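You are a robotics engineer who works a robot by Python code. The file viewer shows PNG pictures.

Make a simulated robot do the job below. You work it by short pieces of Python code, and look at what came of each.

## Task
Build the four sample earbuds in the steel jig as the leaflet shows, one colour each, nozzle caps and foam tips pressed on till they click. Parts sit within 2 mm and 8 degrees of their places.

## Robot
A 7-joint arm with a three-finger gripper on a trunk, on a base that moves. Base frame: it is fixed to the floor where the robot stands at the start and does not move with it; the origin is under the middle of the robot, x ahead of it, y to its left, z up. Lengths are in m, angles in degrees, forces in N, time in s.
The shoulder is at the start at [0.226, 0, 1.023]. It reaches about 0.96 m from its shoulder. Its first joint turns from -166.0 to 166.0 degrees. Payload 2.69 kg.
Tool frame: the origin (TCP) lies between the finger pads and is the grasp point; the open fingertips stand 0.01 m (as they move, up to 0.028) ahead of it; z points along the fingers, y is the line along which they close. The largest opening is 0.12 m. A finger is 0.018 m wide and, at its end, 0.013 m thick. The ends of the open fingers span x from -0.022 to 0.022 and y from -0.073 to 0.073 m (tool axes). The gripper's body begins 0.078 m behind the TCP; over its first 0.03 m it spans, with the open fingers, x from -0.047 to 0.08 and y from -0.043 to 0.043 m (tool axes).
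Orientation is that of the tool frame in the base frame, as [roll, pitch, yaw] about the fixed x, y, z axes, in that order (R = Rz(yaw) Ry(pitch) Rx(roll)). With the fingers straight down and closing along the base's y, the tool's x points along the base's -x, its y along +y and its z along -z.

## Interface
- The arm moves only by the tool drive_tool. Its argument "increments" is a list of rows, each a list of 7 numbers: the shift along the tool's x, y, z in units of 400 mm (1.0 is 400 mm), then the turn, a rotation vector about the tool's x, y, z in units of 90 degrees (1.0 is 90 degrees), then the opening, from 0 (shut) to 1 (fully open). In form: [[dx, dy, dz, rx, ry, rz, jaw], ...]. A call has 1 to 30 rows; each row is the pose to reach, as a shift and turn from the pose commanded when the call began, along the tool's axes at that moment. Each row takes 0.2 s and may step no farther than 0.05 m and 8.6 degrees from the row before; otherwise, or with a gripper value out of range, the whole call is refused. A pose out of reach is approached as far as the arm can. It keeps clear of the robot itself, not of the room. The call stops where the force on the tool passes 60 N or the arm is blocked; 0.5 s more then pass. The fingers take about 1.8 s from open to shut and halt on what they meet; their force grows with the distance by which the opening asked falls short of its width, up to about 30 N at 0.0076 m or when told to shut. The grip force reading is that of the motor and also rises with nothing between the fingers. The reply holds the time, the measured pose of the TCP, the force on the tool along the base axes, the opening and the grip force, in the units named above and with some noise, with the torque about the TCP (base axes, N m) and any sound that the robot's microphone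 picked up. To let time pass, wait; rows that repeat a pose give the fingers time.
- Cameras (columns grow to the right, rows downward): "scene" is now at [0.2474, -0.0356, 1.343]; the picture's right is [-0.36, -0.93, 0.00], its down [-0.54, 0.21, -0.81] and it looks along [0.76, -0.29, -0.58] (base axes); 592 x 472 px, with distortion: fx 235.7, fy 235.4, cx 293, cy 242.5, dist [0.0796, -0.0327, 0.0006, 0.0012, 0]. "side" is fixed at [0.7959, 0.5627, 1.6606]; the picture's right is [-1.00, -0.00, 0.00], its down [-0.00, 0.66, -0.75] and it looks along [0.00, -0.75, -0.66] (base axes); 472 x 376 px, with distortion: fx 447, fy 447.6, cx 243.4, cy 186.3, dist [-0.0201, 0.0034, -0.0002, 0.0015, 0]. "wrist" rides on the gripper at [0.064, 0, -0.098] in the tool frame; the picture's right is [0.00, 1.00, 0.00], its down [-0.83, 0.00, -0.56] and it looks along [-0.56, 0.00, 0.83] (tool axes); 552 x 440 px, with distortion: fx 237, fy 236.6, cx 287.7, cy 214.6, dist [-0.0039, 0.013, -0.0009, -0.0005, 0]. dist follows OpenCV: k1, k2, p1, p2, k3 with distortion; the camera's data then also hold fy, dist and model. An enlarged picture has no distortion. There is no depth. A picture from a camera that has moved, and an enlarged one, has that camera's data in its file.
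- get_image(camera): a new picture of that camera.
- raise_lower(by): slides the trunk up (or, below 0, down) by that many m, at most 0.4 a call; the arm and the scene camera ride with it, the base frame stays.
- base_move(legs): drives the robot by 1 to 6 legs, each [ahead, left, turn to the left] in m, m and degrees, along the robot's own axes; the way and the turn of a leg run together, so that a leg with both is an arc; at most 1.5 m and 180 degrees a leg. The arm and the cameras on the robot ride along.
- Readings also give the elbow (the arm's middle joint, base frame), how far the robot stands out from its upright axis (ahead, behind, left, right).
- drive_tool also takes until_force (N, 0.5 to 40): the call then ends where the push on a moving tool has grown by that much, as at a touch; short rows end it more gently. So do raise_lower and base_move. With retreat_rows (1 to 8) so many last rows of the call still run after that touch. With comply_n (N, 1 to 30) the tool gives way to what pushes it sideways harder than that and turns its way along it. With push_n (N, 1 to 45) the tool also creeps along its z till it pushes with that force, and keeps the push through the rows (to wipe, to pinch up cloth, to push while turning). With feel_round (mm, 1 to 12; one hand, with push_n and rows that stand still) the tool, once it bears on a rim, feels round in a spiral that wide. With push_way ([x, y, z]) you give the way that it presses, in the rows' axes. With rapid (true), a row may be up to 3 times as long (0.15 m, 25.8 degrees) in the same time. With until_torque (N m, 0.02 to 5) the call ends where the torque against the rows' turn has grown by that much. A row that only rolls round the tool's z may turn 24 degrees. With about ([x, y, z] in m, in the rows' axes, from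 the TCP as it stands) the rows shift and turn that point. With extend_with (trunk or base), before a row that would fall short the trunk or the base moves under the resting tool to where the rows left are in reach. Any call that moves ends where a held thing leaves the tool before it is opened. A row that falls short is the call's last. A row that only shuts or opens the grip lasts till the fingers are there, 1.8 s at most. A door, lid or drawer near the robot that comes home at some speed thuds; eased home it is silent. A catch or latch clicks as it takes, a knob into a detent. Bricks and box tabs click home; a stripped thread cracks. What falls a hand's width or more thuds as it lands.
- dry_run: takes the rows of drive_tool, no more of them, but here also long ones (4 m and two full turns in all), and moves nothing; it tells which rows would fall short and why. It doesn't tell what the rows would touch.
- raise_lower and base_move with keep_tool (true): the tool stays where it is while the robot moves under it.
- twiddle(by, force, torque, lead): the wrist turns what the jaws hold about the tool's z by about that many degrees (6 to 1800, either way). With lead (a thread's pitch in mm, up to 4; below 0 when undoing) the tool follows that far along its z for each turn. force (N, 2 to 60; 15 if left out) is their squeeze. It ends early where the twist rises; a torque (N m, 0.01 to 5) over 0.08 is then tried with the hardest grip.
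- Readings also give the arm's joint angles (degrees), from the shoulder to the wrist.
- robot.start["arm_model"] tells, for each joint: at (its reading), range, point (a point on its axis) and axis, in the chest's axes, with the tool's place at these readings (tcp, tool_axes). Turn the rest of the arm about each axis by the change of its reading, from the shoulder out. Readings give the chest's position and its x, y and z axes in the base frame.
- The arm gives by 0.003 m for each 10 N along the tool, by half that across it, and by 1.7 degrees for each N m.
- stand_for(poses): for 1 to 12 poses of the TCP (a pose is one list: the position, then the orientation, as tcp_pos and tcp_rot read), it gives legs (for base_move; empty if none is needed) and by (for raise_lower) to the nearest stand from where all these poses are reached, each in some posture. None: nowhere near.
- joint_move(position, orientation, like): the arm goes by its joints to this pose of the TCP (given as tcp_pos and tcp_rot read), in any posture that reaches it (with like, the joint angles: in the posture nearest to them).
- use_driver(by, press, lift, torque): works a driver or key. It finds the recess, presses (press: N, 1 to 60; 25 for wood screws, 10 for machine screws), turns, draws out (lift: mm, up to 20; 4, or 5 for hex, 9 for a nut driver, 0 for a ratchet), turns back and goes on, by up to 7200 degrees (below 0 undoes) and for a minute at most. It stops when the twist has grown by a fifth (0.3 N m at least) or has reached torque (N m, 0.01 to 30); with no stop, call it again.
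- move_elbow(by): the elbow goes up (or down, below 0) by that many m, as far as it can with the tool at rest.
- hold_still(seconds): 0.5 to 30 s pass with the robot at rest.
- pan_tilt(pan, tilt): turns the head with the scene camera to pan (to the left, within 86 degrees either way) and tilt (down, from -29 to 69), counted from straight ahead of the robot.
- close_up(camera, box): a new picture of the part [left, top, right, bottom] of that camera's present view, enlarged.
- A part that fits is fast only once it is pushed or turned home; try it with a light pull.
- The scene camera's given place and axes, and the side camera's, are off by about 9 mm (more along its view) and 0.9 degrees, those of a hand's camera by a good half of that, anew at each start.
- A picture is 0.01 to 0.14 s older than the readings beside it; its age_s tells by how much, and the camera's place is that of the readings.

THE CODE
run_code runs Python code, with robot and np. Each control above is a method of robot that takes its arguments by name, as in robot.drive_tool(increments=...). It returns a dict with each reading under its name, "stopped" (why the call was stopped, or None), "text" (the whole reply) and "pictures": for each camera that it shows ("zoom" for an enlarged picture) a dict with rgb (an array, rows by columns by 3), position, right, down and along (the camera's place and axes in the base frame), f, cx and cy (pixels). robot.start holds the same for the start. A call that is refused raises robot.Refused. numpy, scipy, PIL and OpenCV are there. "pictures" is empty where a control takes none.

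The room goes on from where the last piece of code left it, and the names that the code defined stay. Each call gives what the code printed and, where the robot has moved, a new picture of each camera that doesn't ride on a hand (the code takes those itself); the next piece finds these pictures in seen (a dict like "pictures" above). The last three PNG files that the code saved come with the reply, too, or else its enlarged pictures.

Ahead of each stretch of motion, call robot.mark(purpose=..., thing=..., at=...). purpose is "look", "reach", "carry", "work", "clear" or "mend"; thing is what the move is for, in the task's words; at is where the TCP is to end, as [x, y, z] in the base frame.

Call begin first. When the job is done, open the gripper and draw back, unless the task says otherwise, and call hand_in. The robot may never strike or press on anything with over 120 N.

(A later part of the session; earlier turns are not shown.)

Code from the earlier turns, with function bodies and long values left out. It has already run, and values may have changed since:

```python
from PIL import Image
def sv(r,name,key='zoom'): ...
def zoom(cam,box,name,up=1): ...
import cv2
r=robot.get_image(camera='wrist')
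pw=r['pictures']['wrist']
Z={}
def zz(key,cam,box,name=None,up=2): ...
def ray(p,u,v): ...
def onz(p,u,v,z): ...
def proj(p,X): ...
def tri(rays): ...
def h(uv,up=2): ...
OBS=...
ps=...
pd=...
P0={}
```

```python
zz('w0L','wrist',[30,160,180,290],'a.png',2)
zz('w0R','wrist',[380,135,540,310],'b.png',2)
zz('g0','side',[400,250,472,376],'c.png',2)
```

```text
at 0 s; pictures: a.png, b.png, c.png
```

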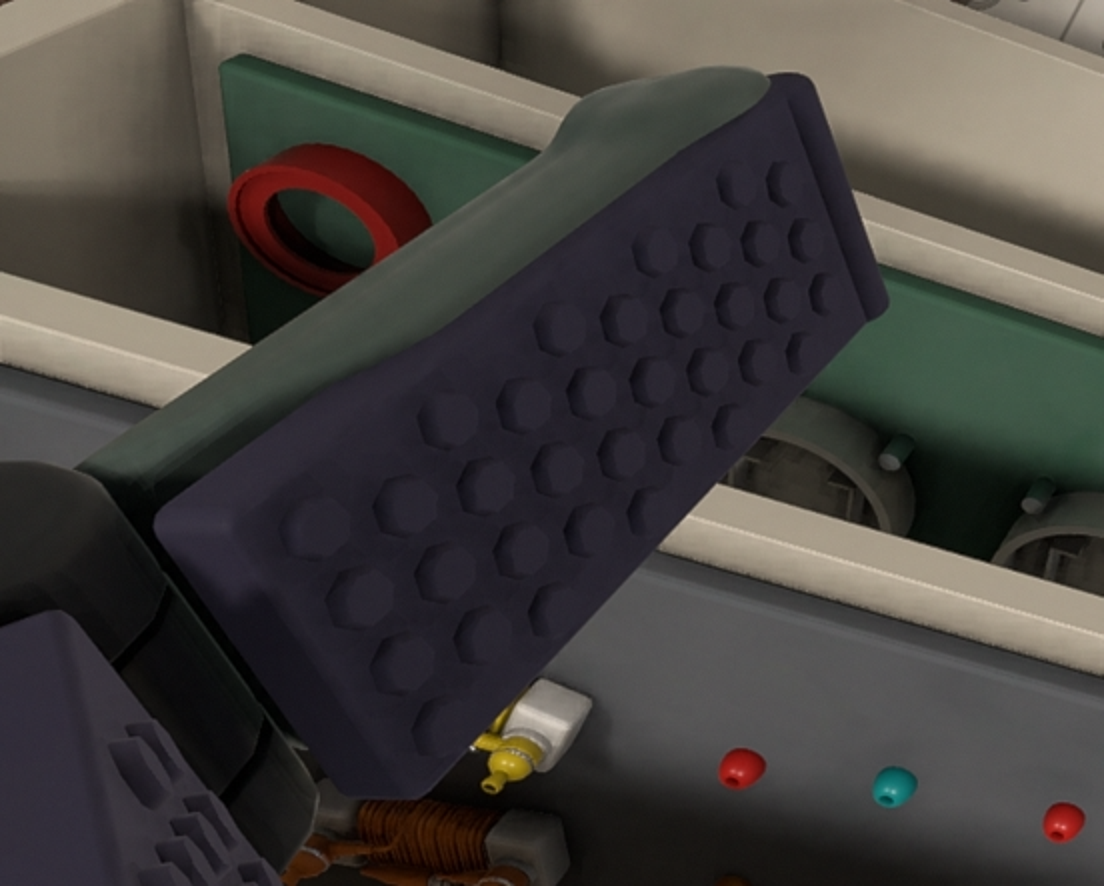

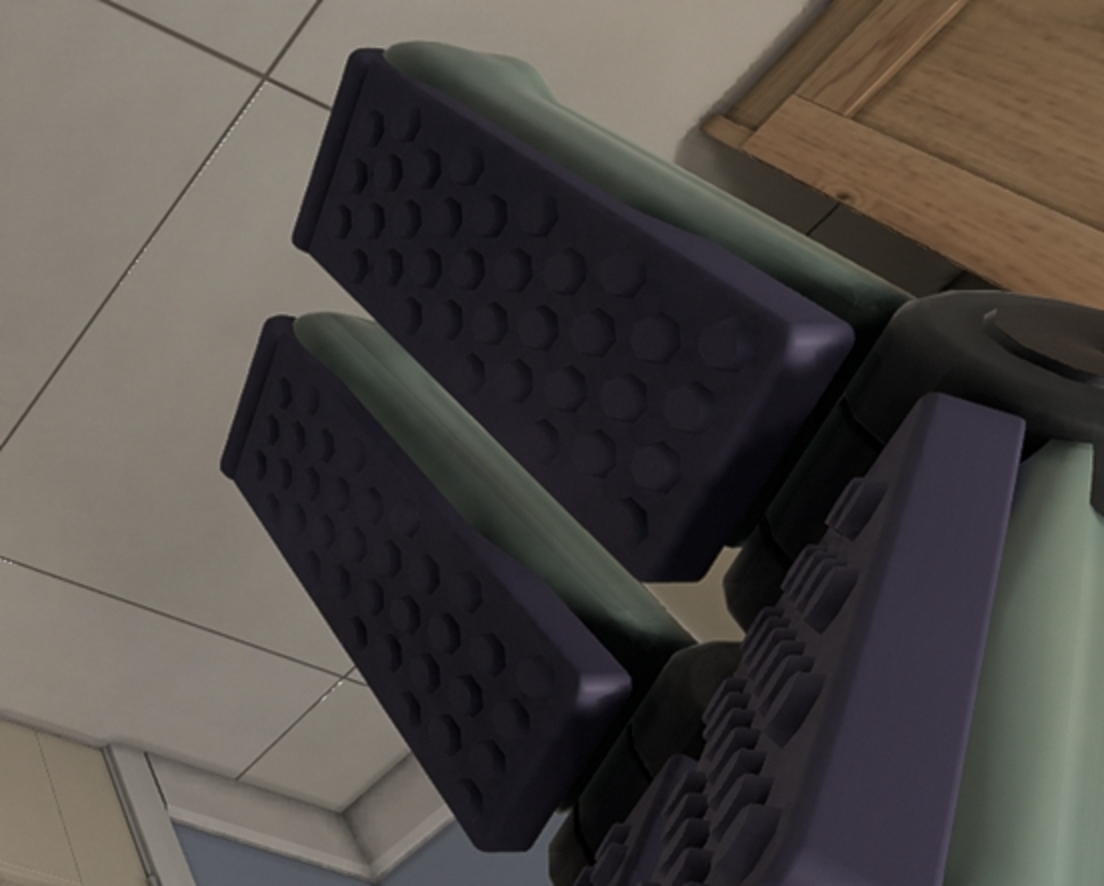

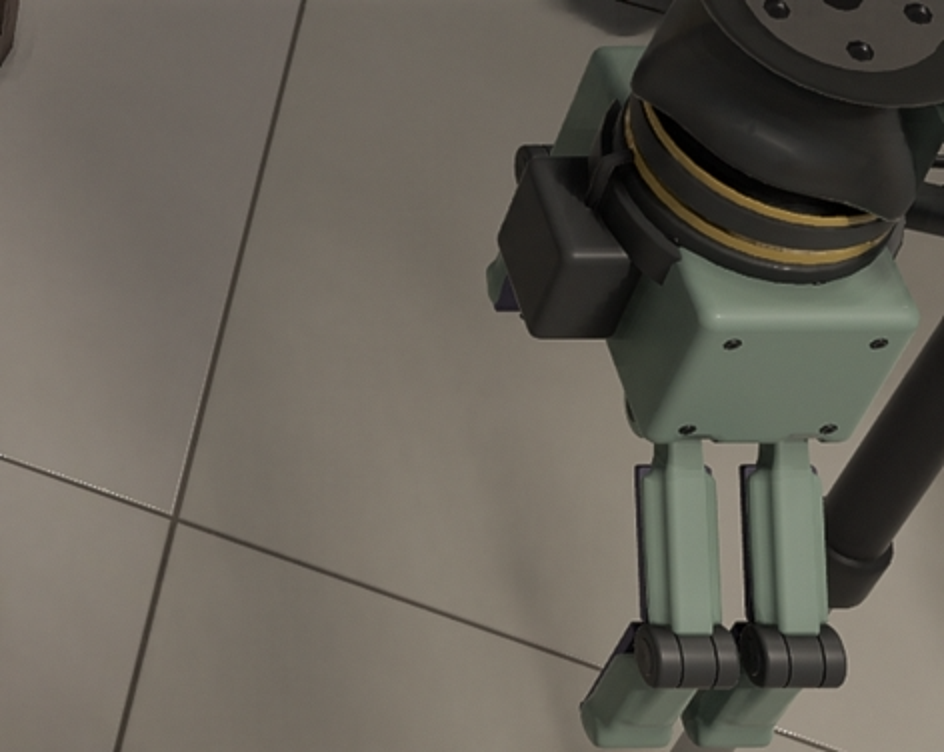

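```python
from scipy.spatial.transform import Rotation as Rot
def Rm(rpy): return Rot.from_euler('xyz',rpy,degrees=True).as_matrix()
r=robot.get_image(camera='wrist'); print(r.keys())
T0=np.array(robot.start['tcp_pos']);R0=Rm(robot.start['tcp_rot'])
for k in ['w0L','w0R']:
    p=Z[k]; print(R0.T@(p['position']-T0),R0.T@p['right'],R0.T@p['down'],R0.T@p['along'],p['f'],p['cx'],p['cy'])
def toolpt(k,uv,y):
    o,d=ray(Z[k],*h(uv)); o=R0.T@(o-T0); d=R0.T@d
    return o+d*(y-o[1])/d[1]
for k,uv,y in [('w0L',(808,74),-.06),('w0L',(890,308),-.06),('w0L',(235,535),-.06),('w0L',(425,790),-.06),('w0R',(352,50),.06),('w0R',(291,243),.06),('w0R',(267,319),.06),('w0R',(219,470),.06),('w0R',(790,335),.06),('w0R',(582,685),.06),('w0R',(480,848),.06)]:
    print(k,uv,np.round(toolpt(k,uv,y)*1000,1))
pins=np.array([P0['pin%d'%i] for i in range(24)])
d=pins[18:24].mean(0)-pins[0:6].mean(0); print(d,np.linalg.norm(d)/3,np.degrees(np.arctan2(d[1],d[0]))+90)
th=np.radians(-21.8);U=np.array([np.cos(th),np.sin(th),0]);V=np.array([-np.sin(th),np.cos(th),0])
for k,X in P0.items():
    if not k.startswith('pin'): print(k,round(X@U,3),round(X@V,3),round(X[2],3))
ps_=robot.start['pictures']['scene']
for uv in [(125,266),(350,272),(592,276),(209,418),(335,418),(352,418),(445,440),(207,197),(318,198)]:
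    for z in (0.955,0.0):
        X=onz(ps_,*uv,z); print(uv,z,round(X@U,3),round(X@V,3))
pd_=robot.start['pictures']['side']
for a,b in [((204,113),None),((319,113),(103,39)),((318,198),(166,143)),((207,197),(68,245))]:
    if b: X,e=tri([ray(ps_,*a),ray(pd_,*b)]); print('leaf',round(X@U,3),round(X@V,3),round(X[2],3),e)
```

```text
dict_keys(['stopped', 'text', 'taken', 'pictures'])
[ 0.0645  0.0011 -0.0997] [3.6e-03 1.0e+00 2.0e-04] [-0.831   0.003  -0.5562] [-0.5562  0.0019  0.831 ] 806.3 891.0 185.6
[ 0.0645  0.0011 -0.0997] [3.6e-03 1.0e+00 2.0e-04] [-0.831   0.003  -0.5562] [-0.5562  0.0019  0.831 ] 598.3 -155.9 201.0
w0L (808, 74) [ 23.5 -60.   -5.1]
w0L (890, 308) [  6.3 -60.   -5.2]
w0L (235, 535) [ 23.4 -60.  -50.3]
w0L (425, 790) [  8.1 -60.  -49.7]
w0R (352, 50) [31.7 60.   5.8]
w0R (291, 243) [12.7 60.   5.9]
w0R (267, 319) [ 4.2 60.   5.9]
w0R (219, 470) [-15.1  60.    6.1]
w0R (790, 335) [ 32.2  60.  -44.6]
w0R (582, 685) [  5.6  60.  -44.7]
w0R (480, 848) [-12.   60.  -44.4]
[-0.04511947 -0.1127871  -0.00117959] 0.04049428969861909 -21.803436402840873
cap_r 1.058 0.364 0.979
cap_g 0.97 0.307 0.979
cap_y 1.051 0.115 0.978
cap_w 0.755 -0.038 0.978
sh_r 0.976 0.184 0.975
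sh_g 0.834 0.3 0.977
sh_y 0.823 -0.011 0.974
sh_w 0.895 -0.064 0.974
tip_r 0.918 0.339 0.975
tip_g 0.747 0.395 0.977
tip_y 0.743 0.2 0.975
tip_w 0.901 0.231 0.975
bat0 0.786 0.398 0.977
bat1 0.786 0.365 0.977
bat2 0.786 0.329 0.977
bat3 0.786 0.294 0.976
drv0 0.786 0.068 0.974
drv1 0.785 0.031 0.974
drv2 0.786 -0.006 0.973
drv3 0.786 -0.043 0.973
st_r 1.003 0.181 0.967
st_g 0.829 0.326 0.969
st_y 0.817 -0.038 0.966
st_w 0.919 -0.053 0.966
jigA 0.776 0.263 0.98
jigB 0.776 0.097 0.979
jigC 0.845 0.096 0.979
jigD 0.845 0.263 0.98
jigA0 0.776 0.263 0.966
(125, 266) 0.955 0.683 0.47
(125, 266) 0.0 1.767 1.482
(350, 272) 0.955 0.665 -0.073
(350, 272) 0.0 1.702 -0.399
(592, 276) 0.955 0.661 -0.614
(592, 276) 0.0 1.691 -2.271
(209, 418) 0.955 0.373 0.175
(209, 418) 0.0 0.693 0.46
(335, 418) 0.955 0.374 0.003
(335, 418) 0.0 0.698 -0.134
(352, 418) 0.955 0.375 -0.02
(352, 418) 0.0 0.699 -0.214
(445, 440) 0.955 0.354 -0.133
(445, 440) 0.0 0.629 -0.606
(207, 197) 0.955 1.08 0.395
(207, 197) 0.0 3.14 1.223
(318, 198) 0.955 1.078 -0.029
(318, 198) 0.0 3.133 -0.244
leaf 1.238 -0.027 1.217 [np.float64(0.0012724981740058446), np.float64(0.0012724981740057353)]
leaf 1.1 -0.031 0.944 [np.float64(0.00043566727940389676), np.float64(0.0004356672794036622)]
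leaf 1.087 0.392 0.961 [np.float64(0.009561562005844838), np.float64(0.009561562005844997)]
at 0 s; pictures: none, as the robot has not moved
```

```python
YAW0=180-21.8
def W(u,v,z): return u*U+v*V+np.array([0,0,z])
def wrap(a): return (a+180)%360-180
poses=[]
for u,v,z,yw in [(1.058,.364,1.0,0),(1.058,.364,1.06,0),(1.051,.115,1.0,0),(.755,-.038,.99,0),(.747,.395,.99,0),(.743,.2,.99,0),(.82,.24,1.0,0),(.82,.12,1.0,0),(.976,.184,.99,175),(.834,.3,.99,-80),(.823,-.011,.99,80),(.895,-.064,.99,-155)]:
    poses.append(list(np.round(W(u,v,z),4))+[180,0,wrap(YAW0+yw)])
r=robot.stand_for(poses=poses); print(r['text'])
AM=robot.start['arm_model']
def fk(q,chest=None,cax=np.eye(3)):
    R=np.eye(3);t=np.zeros(3);pts=[]
    for i in range(7):
        a=np.array(AM['axis'][i]);a=a/np.linalg.norm(a);p=np.array(AM['point'][i])
        pts.append(R@p+t)
        Ri=Rot.from_rotvec(a*np.radians(q[i]-AM['at'][i])).as_matrix()
        t=R@(p-Ri@p)+t;R=R@Ri
    return R@np.array(AM['tcp'])+t,R@np.array(AM['tool_axes']).T,np.array(pts)
print(fk(AM['at']))
print(fk([0]*7))
```

```text
legs: [[0.375, 0.0, 0.0]]
by: 0.0
(array([ 0.3654,  0.1712, -0.0227]), array([[-1.e+00, -3.e-04,  0.e+00],
       [-3.e-04,  1.e+00,  0.e+00],
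       [ 0.e+00,  0.e+00, -1.e+00]]), array([[0.1   , 0.    , 0.1   ],
       [0.1   , 0.    , 0.    ],
       [0.0867, 0.1059, 0.0166],
       [0.0852, 0.3536, 0.0747],
       [0.1848, 0.3141, 0.1298],
       [0.3654, 0.1712, 0.2127],
       [0.3654, 0.1712, 0.1427]]))
(array([ 9.99348660e-02,  1.18573710e-04, -9.55353229e-01]), array([[-1.00000003e+00, -1.06601702e-04, -1.12074033e-04],
       [-1.06608569e-04,  1.00000004e+00,  6.12639772e-05],
       [ 1.12067506e-04,  6.12759273e-05, -9.99999992e-01]]), array([[ 1.00000000e-01,  0.00000000e+00,  1.00000000e-01],
       [ 1.00000000e-01,  0.00000000e+00,  0.00000000e+00],
       [ 9.99818602e-02,  1.12073373e-06, -1.08015090e-01],
       [ 1.35268940e-01,  5.06000866e-05, -3.59983282e-01],
       [ 1.00000038e-01,  3.86297296e-05, -4.75189724e-01],
       [ 9.99612482e-02,  1.04152170e-04, -7.19953231e-01],
       [ 9.99534030e-02,  1.08440648e-04, -7.89953230e-01]]))
at 0 s; pictures: scene, side
```

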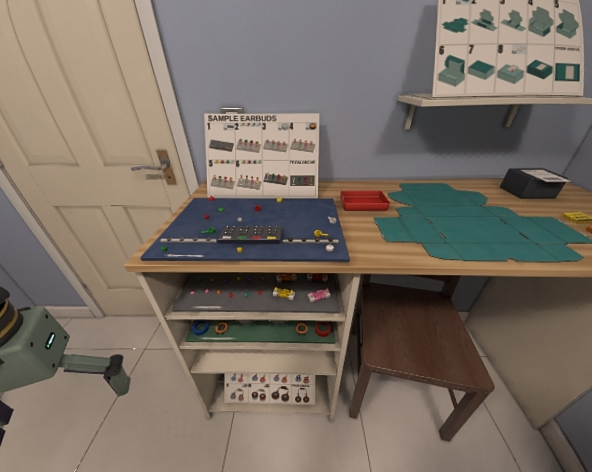

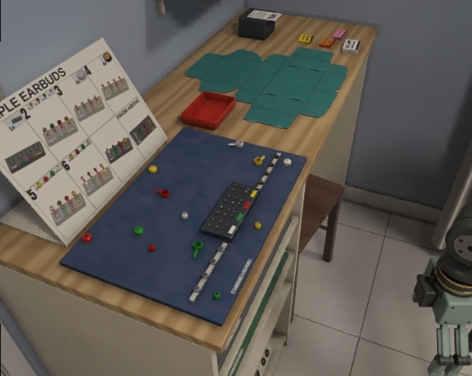

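```python
from scipy.optimize import least_squares
RNG=np.array(AM['range'])
def ik(pos,R,q0,w=1e-4):
    def f(q):
        t,Rr,_=fk(q)
        return np.r_[(t-pos),0.3*Rot.from_matrix(Rr@R.T).as_rotvec(),w*np.radians(q-q0)*10]
    s=least_squares(f,np.clip(q0,RNG[:,0]+.1,RNG[:,1]-.1),bounds=(RNG[:,0],RNG[:,1]))
    return s.x,np.linalg.norm(s.fun[:6])
for us,vs in [(0.24,0.15),(0.27,0.2)]:
    print('stand',us,vs)
    for nm,u,v,z in [('g',.834,.3,1.06),('capr',1.058,.364,1.0),('capr',1.058,.364,1.06),('capy',1.051,.115,1.06),('capw',.755,-.038,.99),('capw',.755,-.038,1.06),('tipg',.747,.395,.99),('tipy',.743,.2,.99),('tipy',.743,.2,1.06),('nw',.82,.24,1.0),('ny',.82,.12,1.0),('shr',.976,.184,.99),('shy',.823,-.011,.99),('shw',.895,-.064,.99)]:
        q,e=ik(np.array([u-us-.126,v-vs,z-1.0232]),Rm([180,0,180]),np.array(AM['at']))
        print(nm,z,np.round(q),round(e,4),np.round(fk(q)[2][3],2))
```

```text
stand 0.24 0.15
g 1.06 [ -80.  108.   60.  108. -118. -111.  -38.] 0.0 [0.19 0.33 0.13]
capr 1.0 [ -50.  105.   78.   58.  -97. -108.  -11.] 0.0 [0.35 0.24 0.1 ]
capr 1.06 [ -46.  110.   78.   48.  -98. -112.   -6.] 0.0 [0.36 0.22 0.13]
capy 1.06 [ -31.  111.   76.   65. -104. -111.  -38.] 0.0 [0.4  0.14 0.14]
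capw 0.99 [ -42.  124.   70.  124. -128.  -85.  -87.] 0.0 [0.34 0.17 0.21]
capw 1.06 [ -41.  124.   63.  116. -132.  -95.  -86.] 0.0 [0.34 0.17 0.21]
tipg 0.99 [-100.   96.   60.  119. -111. -112.  -25.] 0.0 [0.07 0.36 0.05]
tipy 0.99 [ -84.  107.   58.  134. -125.  -99.  -58.] 0.0 [0.16 0.33 0.13]
tipy 1.06 [ -85.  114.   51.  126. -133. -103.  -55.] 0.0 [0.16 0.32 0.17]
nw 1.0 [ -78.  105.   64.  120. -117. -104.  -49.] 0.0 [0.2  0.33 0.11]
ny 1.0 [ -63.  112.   66.  121. -122.  -97.  -65.] 0.0 [0.28 0.28 0.15]
shr 0.99 [ -52.  105.   74.   92. -106. -105.  -44.] 0.0 [0.34 0.25 0.1 ]
shy 0.99 [ -41.  116.   73.  116. -121.  -93.  -80.] 0.0 [0.36 0.19 0.17]
shw 0.99 [ -27.  110.   77.   99. -112.  -99.  -76.] 0.0 [0.41 0.12 0.13]
stand 0.27 0.2
g 1.06 [ -81.  110.   58.  115. -124. -108.  -46.] 0.0 [0.18 0.32 0.14]
capr 1.0 [ -54.  104.   76.   72. -100. -108.  -22.] 0.0 [0.33 0.26 0.1 ]
capr 1.06 [ -51.  110.   74.   65. -102. -112.  -19.] 0.0 [0.34 0.24 0.13]
capy 1.06 [ -30.  112.   75.   72. -107. -110.  -47.] 0.0 [0.4  0.14 0.14]
capw 0.99 [ -31.  124.   71.  123. -128.  -85.  -96.] 0.0 [0.37 0.12 0.21]
capw 1.06 [ -30.  124.   63.  115. -132.  -95.  -95.] 0.0 [0.37 0.12 0.21]
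tipg 0.99 [-101.   96.   57.  128. -117. -111.  -34.] 0.0 [0.06 0.36 0.06]
tipy 0.99 [ -82.  113.   55.  139. -131.  -93.  -66.] 0.0 [0.18 0.32 0.16]
tipy 1.06 [ -84.  119.   47.  130. -139.  -98.  -62.] 0.0 [0.16 0.3  0.19]
nw 1.0 [ -77.  109.   62.  126. -122. -100.  -57.] 0.0 [0.21 0.32 0.13]
ny 1.0 [ -59.  117.   66.  125. -126.  -92.  -72.] 0.0 [0.29 0.25 0.18]
shr 0.99 [ -50.  106.   73.   99. -109. -103.  -53.] 0.0 [0.34 0.24 0.11]
shy 0.99 [ -34.  119.   74.  117. -123.  -90.  -87.] 0.0 [0.38 0.15 0.18]
shw 0.99 [ -21.  112.   78.   99. -114.  -98.  -83.] 0.0 [0.42 0.08 0.14]
at 0 s; pictures: none, as the robot has not moved
```

```python
import time
S={'last':robot.start,'jaw':1.0}
LOG=[]
def upd(r):
    S['last']=r; LOG.append({k:r[k] for k in r if k!='pictures'}); return r
def pose(): return np.array(S['last']['tcp_pos'],float),Rm(S['last']['tcp_rot'])
def show(r=None):
    r=r or S['last']; p=np.array(r['tcp_pos'])
    extra=[l for l in r['text'].split('\n') if not any(l.startswith(k) for k in ('t:','tcp_','ft_','grip_','joint angles','elbow','trunk travel','robot x','stands out','chest','head pan'))]
    print('t',r['t'],'uvz',np.round([p@U,p@V,p[2]],4),'rot',r['tcp_rot'],'F',r['ft_force'],'T',r['ft_torque'],'w',r['grip_width'],'gf',r['grip_force'],'stop',r['stopped'],extra)
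def mkrows(Ps,Rs,Js):
    p0,R0=pose(); rows=[]
    for P,R,j in zip(Ps,Rs,Js):
        rows.append([float(x) for x in np.r_[R0.T@(P-p0)/0.4,Rot.from_matrix(R0.T@R).as_rotvec()/(np.pi/2),np.clip(j,0,1)]])
    return rows
def Ryaw(a): return Rm([180,0,YAW0+a])
def curyaw():
    R=pose()[1]; return wrap(np.degrees(np.arctan2(R[1,0],R[0,0]))-YAW0)
def prof(n):
    t=np.linspace(0,1,n+1)[1:]; return 0.5*t+0.5*(3*t**2-2*t**3) if n>1 else t
p0,R0=pose()
n=6; s=prof(n); tgt=p0+np.array([0,0,0.085])
robot.mark(purpose='reach',thing='green earbud shell',at=[float(x) for x in W(.834,.30,1.0)])
r=upd(robot.drive_tool(increments=mkrows([p0+(tgt-p0)*x for x in s],[R0]*n,[0.036/0.12]*n))); S['jaw']=0.3; show()
r=upd(robot.base_move(legs=[[0.269,0.1125,-21.9]])); print(r['text'])
r=upd(robot.pan_tilt(pan=0,tilt=42)); print(r['text'])
```

```text
t 1.6 uvz [0.394  0.3412 1.0859] rot [179.9, -0.1, 180.0] F [0.6, -0.3, 0.1] T [0.03, 0.02, 0.01] w 0.0357 gf 0.0 stop None ["joints allow a turn about the tool's z of: [210.0, 0.0]"]
t: 4.6
tcp_pos: [0.8047, 0.0359, 1.0848]
tcp_rot: [180.0, -0.1, 158.3]
ft_force: [0.1, -0.4, -0.5]
ft_torque: [0.0, 0.04, -0.01]
grip_width: 0.0357
grip_force: 0.0
joint angles: [-95.3, 106.8, 49.1, 117.5, -127.0, -115.1, -36.9]
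elbow: [0.6165, 0.294, 1.1507]
trunk travel left (down, up): [-0.6, 0.014]
robot x, y, heading: [0.2816, 0.0583, -21.6]
stands out: [0.544, 0.306, 0.414, 0.306]
chest position: [0.4016, 0.0136, 1.0232]
chest axes: [[0.9291, -0.3698, -0.0004], [0.3698, 0.9291, -0.0001], [0.0005, -0.0001, 1.0]]
head pan, tilt: [-21.2, 35.6]
t: 5.9
tcp_pos: [0.8049, 0.0358, 1.0851]
tcp_rot: [180.0, -0.1, 158.3]
ft_force: [0.5, 0.4, 0.4]
ft_torque: [0.03, 0.0, 0.01]
grip_width: 0.0357
grip_force: 0.1
joint angles: [-95.2, 106.8, 49.1, 117.4, -127.0, -115.1, -36.9]
elbow: [0.6187, 0.2919, 1.1502]
trunk travel left (down, up): [-0.6, 0.014]
robot x, y, heading: [0.2821, 0.0584, -21.6]
stands out: [0.543, 0.306, 0.414, 0.306]
chest position: [0.4018, 0.0136, 1.0233]
chest axes: [[0.929, -0.3701, 0.0], [0.3701, 0.929, 0.0], [0.0, 0.0, 1.0]]
head pan, tilt: [-0.1, 42.0]
at 6 s; pictures: scene, side
```

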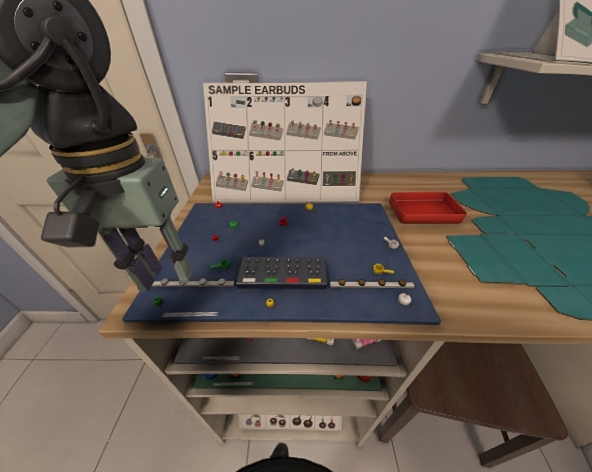

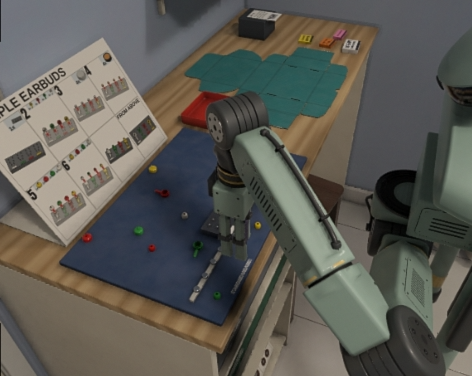

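```python
def full(key,cam,name=None,up=2):
    r=robot.get_image(camera=cam); p=r['pictures'][cam]; Z[key]=p
    if name: Image.fromarray(p['rgb']).resize((p['rgb'].shape[1]*up,p['rgb'].shape[0]*up),Image.BICUBIC).save(name)
    return p
full('w1','wrist','a.png')
zz('s1j','scene',[232,232,332,311],'b.png')
zz('g1','side',[195,185,275,265],'c.png')
for k in ['w1','s1j']: print({a:b for a,b in Z[k].items() if a!='rgb'})
```

```text
{'position': array([0.7455, 0.0594, 1.1856]), 'right': array([0.366 , 0.9306, 0.0016]), 'down': array([ 0.7744, -0.3055,  0.554 ]), 'along': array([ 0.516 , -0.2015, -0.8326]), 'f': 237.0, 'cx': 287.7, 'cy': 214.6, 'fy': 236.6, 'dist': array([-0.0039,  0.013 , -0.0009, -0.0005,  0.    ]), 'model': 'radial', 'age_s': 0.019}
{'position': array([ 0.5167, -0.0332,  1.3323]), 'right': array([-0.3713, -0.9285,  0.    ]), 'down': array([-0.6213,  0.2484, -0.7431]), 'along': array([ 0.69  , -0.2759, -0.6692]), 'f': 1399.8, 'cx': 360.7, 'cy': 66.9, 'age_s': 0.023}
at 6 s; pictures: a.png, b.png, c.png
```

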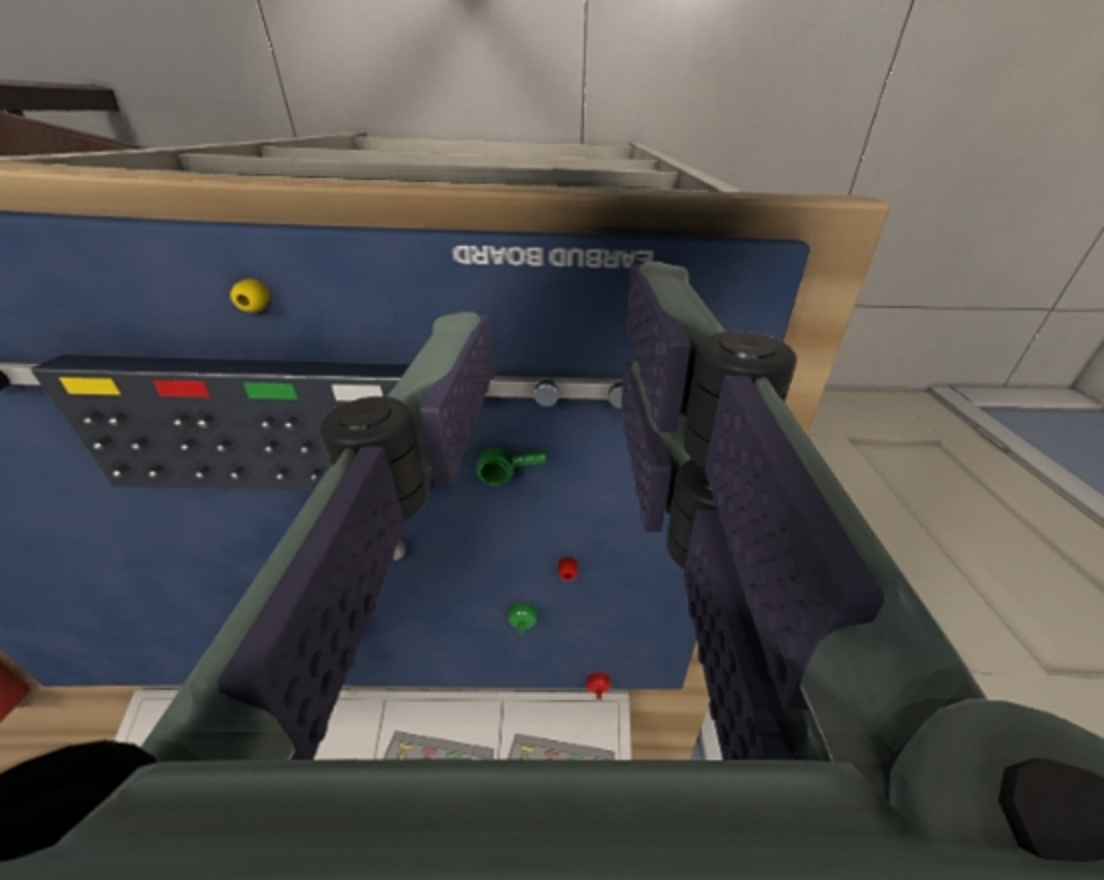

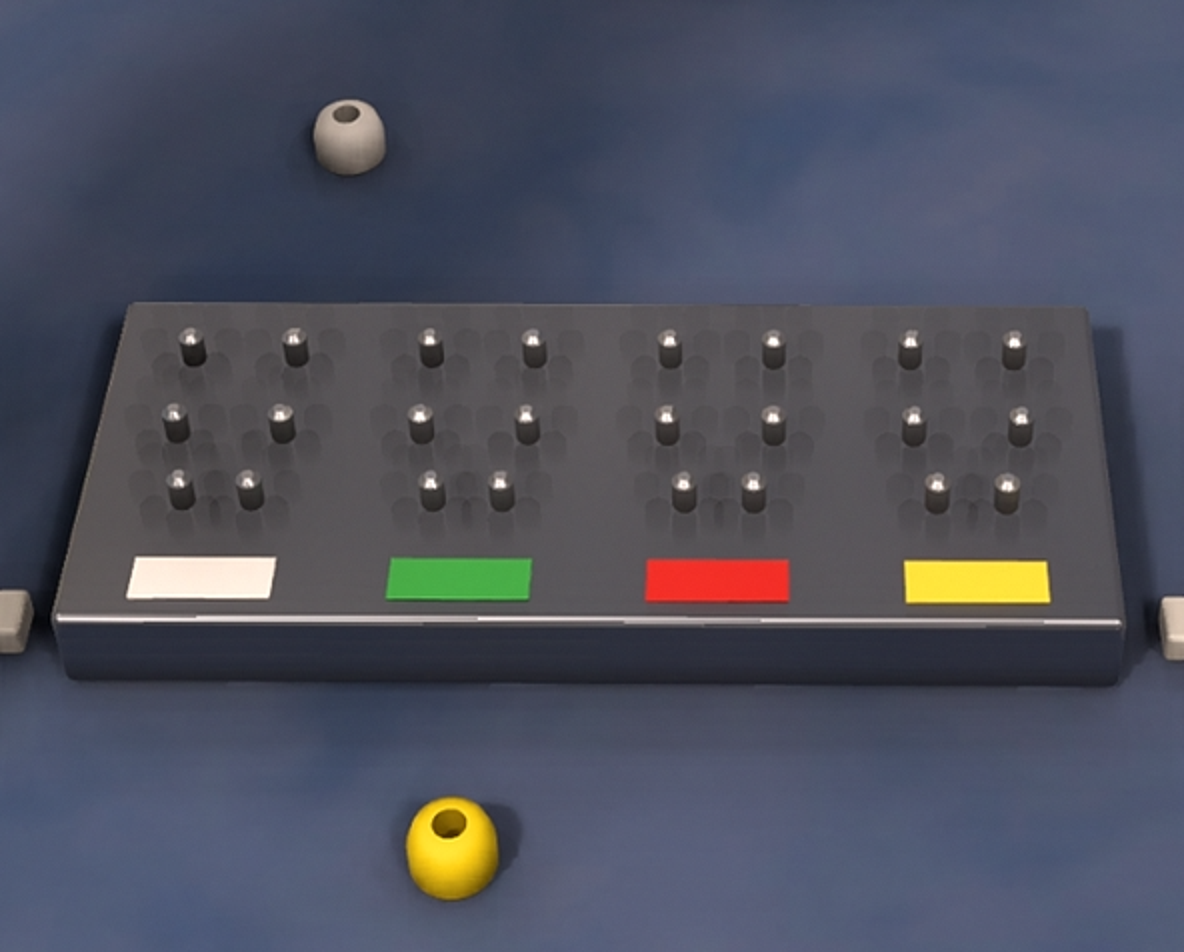

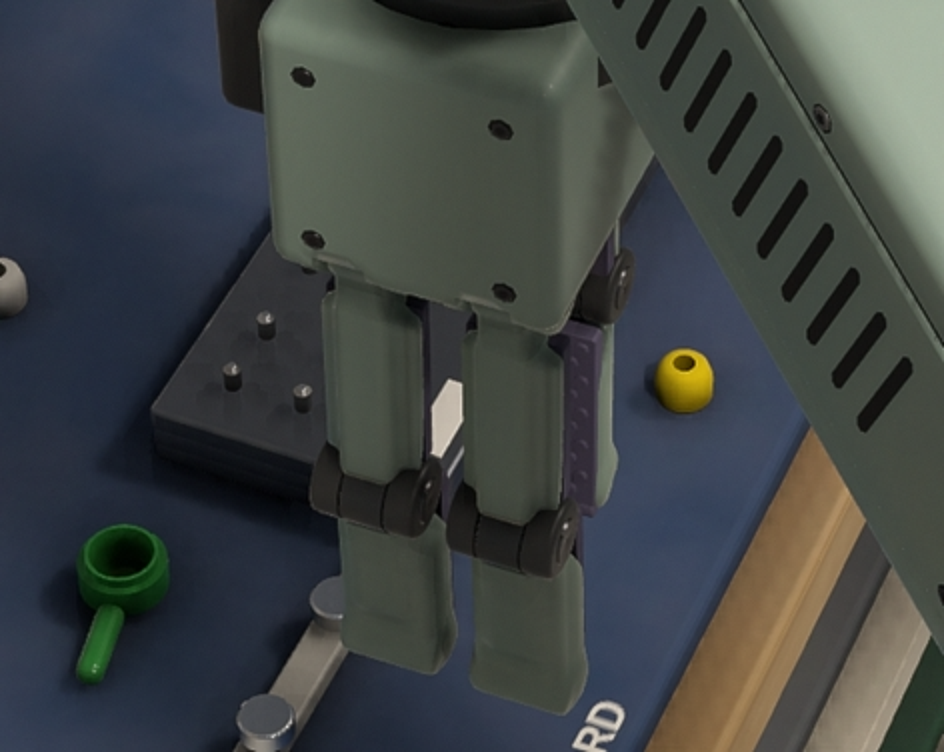

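```python
zz('s1r','scene',[325,228,424,307],'a.png')
zz('s1l','scene',[145,235,244,314],'b.png')
zz('s1f','scene',[205,185,320,260],'c.png')
for k in ['s1j','s1r','s1l','s1f']: print({a:b for a,b in Z[k].items() if a!='rgb'})
```

```text
{'position': array([ 0.5167, -0.0332,  1.3323]), 'right': array([-0.3713, -0.9285,  0.    ]), 'down': array([-0.6213,  0.2484, -0.7431]), 'along': array([ 0.69  , -0.2759, -0.6692]), 'f': 1399.8, 'cx': 360.7, 'cy': 66.9, 'age_s': 0.023}
{'position': array([ 0.5167, -0.0332,  1.3323]), 'right': array([-0.3713, -0.9285,  0.    ]), 'down': array([-0.6213,  0.2484, -0.7431]), 'along': array([ 0.69  , -0.2759, -0.6692]), 'f': 1427.9, 'cx': -188.4, 'cy': 87.7, 'age_s': 0.023}
{'position': array([ 0.5167, -0.0332,  1.3323]), 'right': array([-0.3713, -0.9285,  0.    ]), 'down': array([-0.6213,  0.2484, -0.7431]), 'along': array([ 0.69  , -0.2759, -0.6692]), 'f': 1431.3, 'cx': 882.4, 'cy': 45.7, 'age_s': 0.023}
{'position': array([ 0.5167, -0.0332,  1.3323]), 'right': array([-0.3713, -0.9285,  0.    ]), 'down': array([-0.6213,  0.2484, -0.7431]), 'along': array([ 0.69  , -0.2759, -0.6692]), 'f': 1223.0, 'cx': 452.3, 'cy': 341.4, 'age_s': 0.023}
at 6 s; pictures: a.png, b.png, c.png
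```

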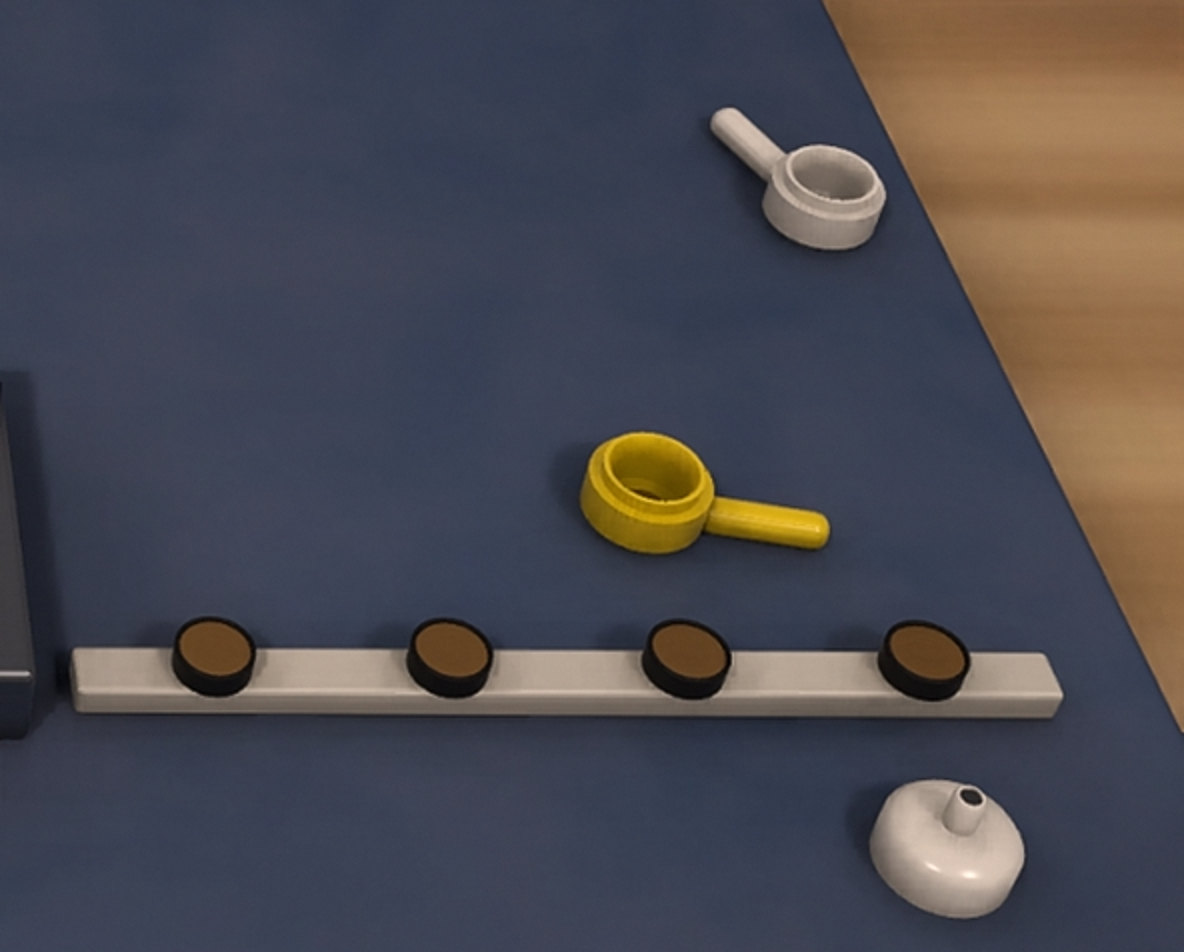

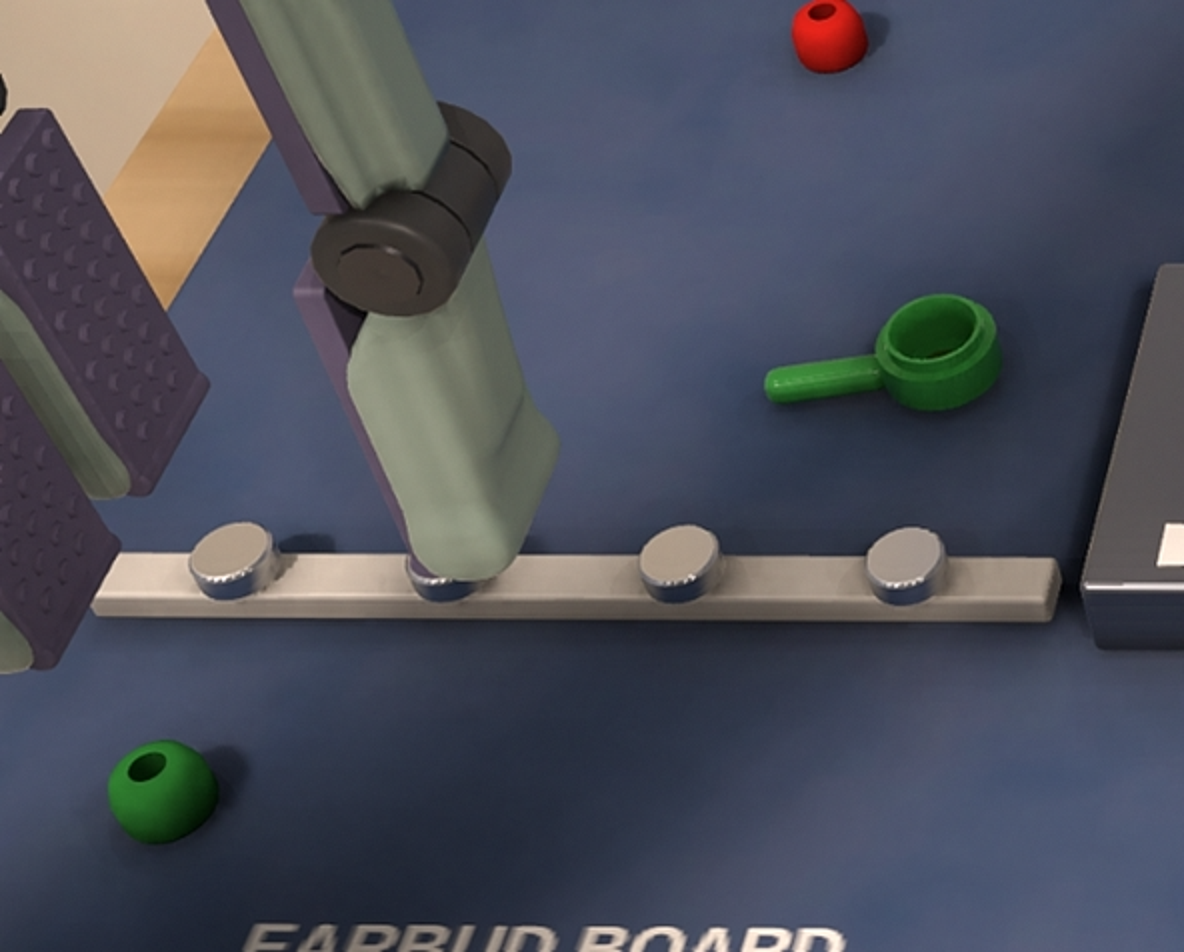

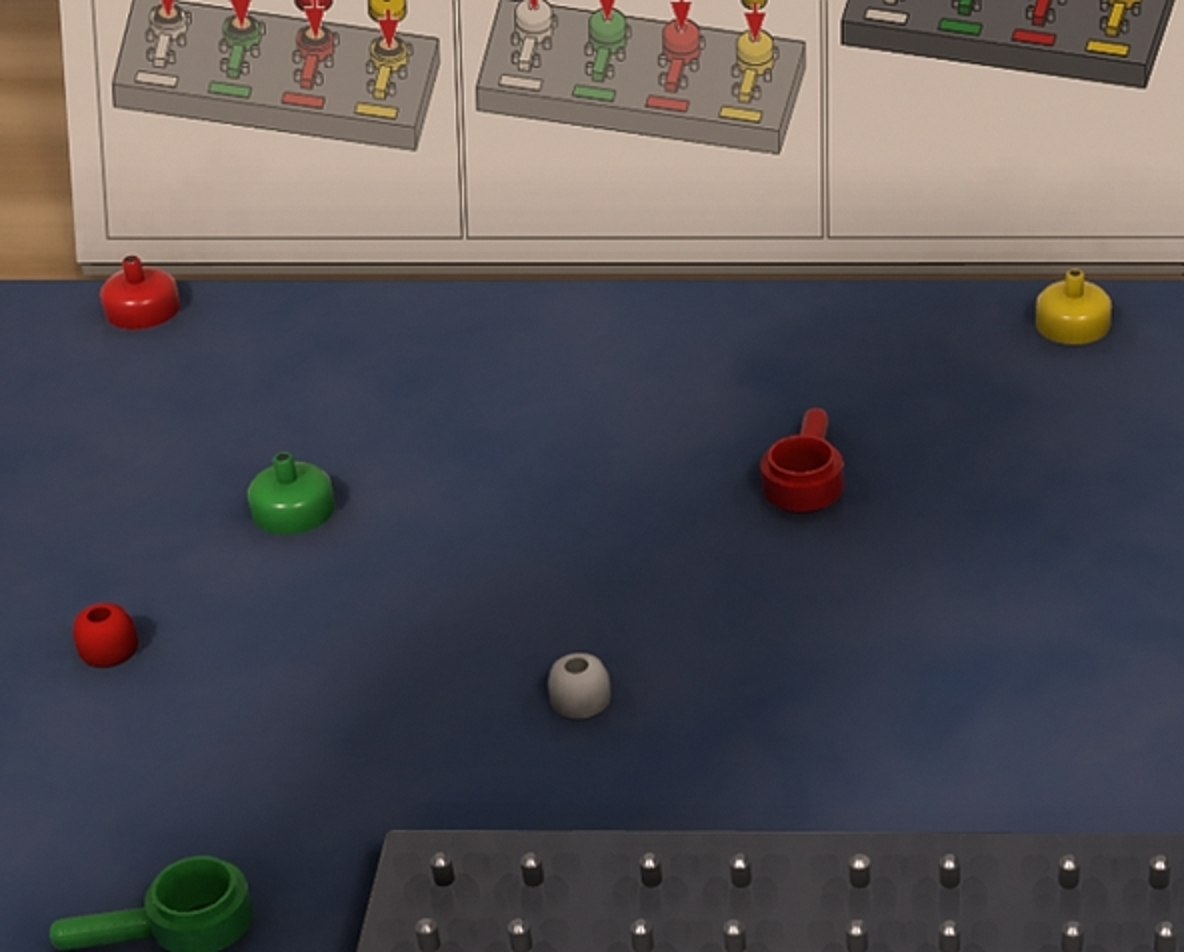

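```python
zz('w1j','wrist',[10,125,200,260],'a.png')
zz('w1g','wrist',[205,120,355,270],'b.png')
zz('w1f','wrist',[225,265,335,360],'c.png')
for k in ['w1j','w1g','w1f']: print({a:b for a,b in Z[k].items() if a!='rgb'})
```

```text
{'position': array([0.7455, 0.0594, 1.1856]), 'right': array([0.366 , 0.9306, 0.0016]), 'down': array([ 0.7744, -0.3055,  0.554 ]), 'along': array([ 0.516 , -0.2015, -0.8326]), 'f': 708.0, 'cx': 813.5, 'cy': 287.2, 'age_s': 0.019}
{'position': array([0.7455, 0.0594, 1.1856]), 'right': array([0.366 , 0.9306, 0.0016]), 'down': array([ 0.7744, -0.3055,  0.554 ]), 'along': array([ 0.516 , -0.2015, -0.8326]), 'f': 698.5, 'cx': 298.5, 'cy': 278.9, 'age_s': 0.019}
{'position': array([0.7455, 0.0594, 1.1856]), 'right': array([0.366 , 0.9306, 0.0016]), 'down': array([ 0.7744, -0.3055,  0.554 ]), 'along': array([ 0.516 , -0.2015, -0.8326]), 'f': 1101.0, 'cx': 311.5, 'cy': -234.7, 'age_s': 0.019}
at 6 s; pictures: a.png, b.png, c.png
```

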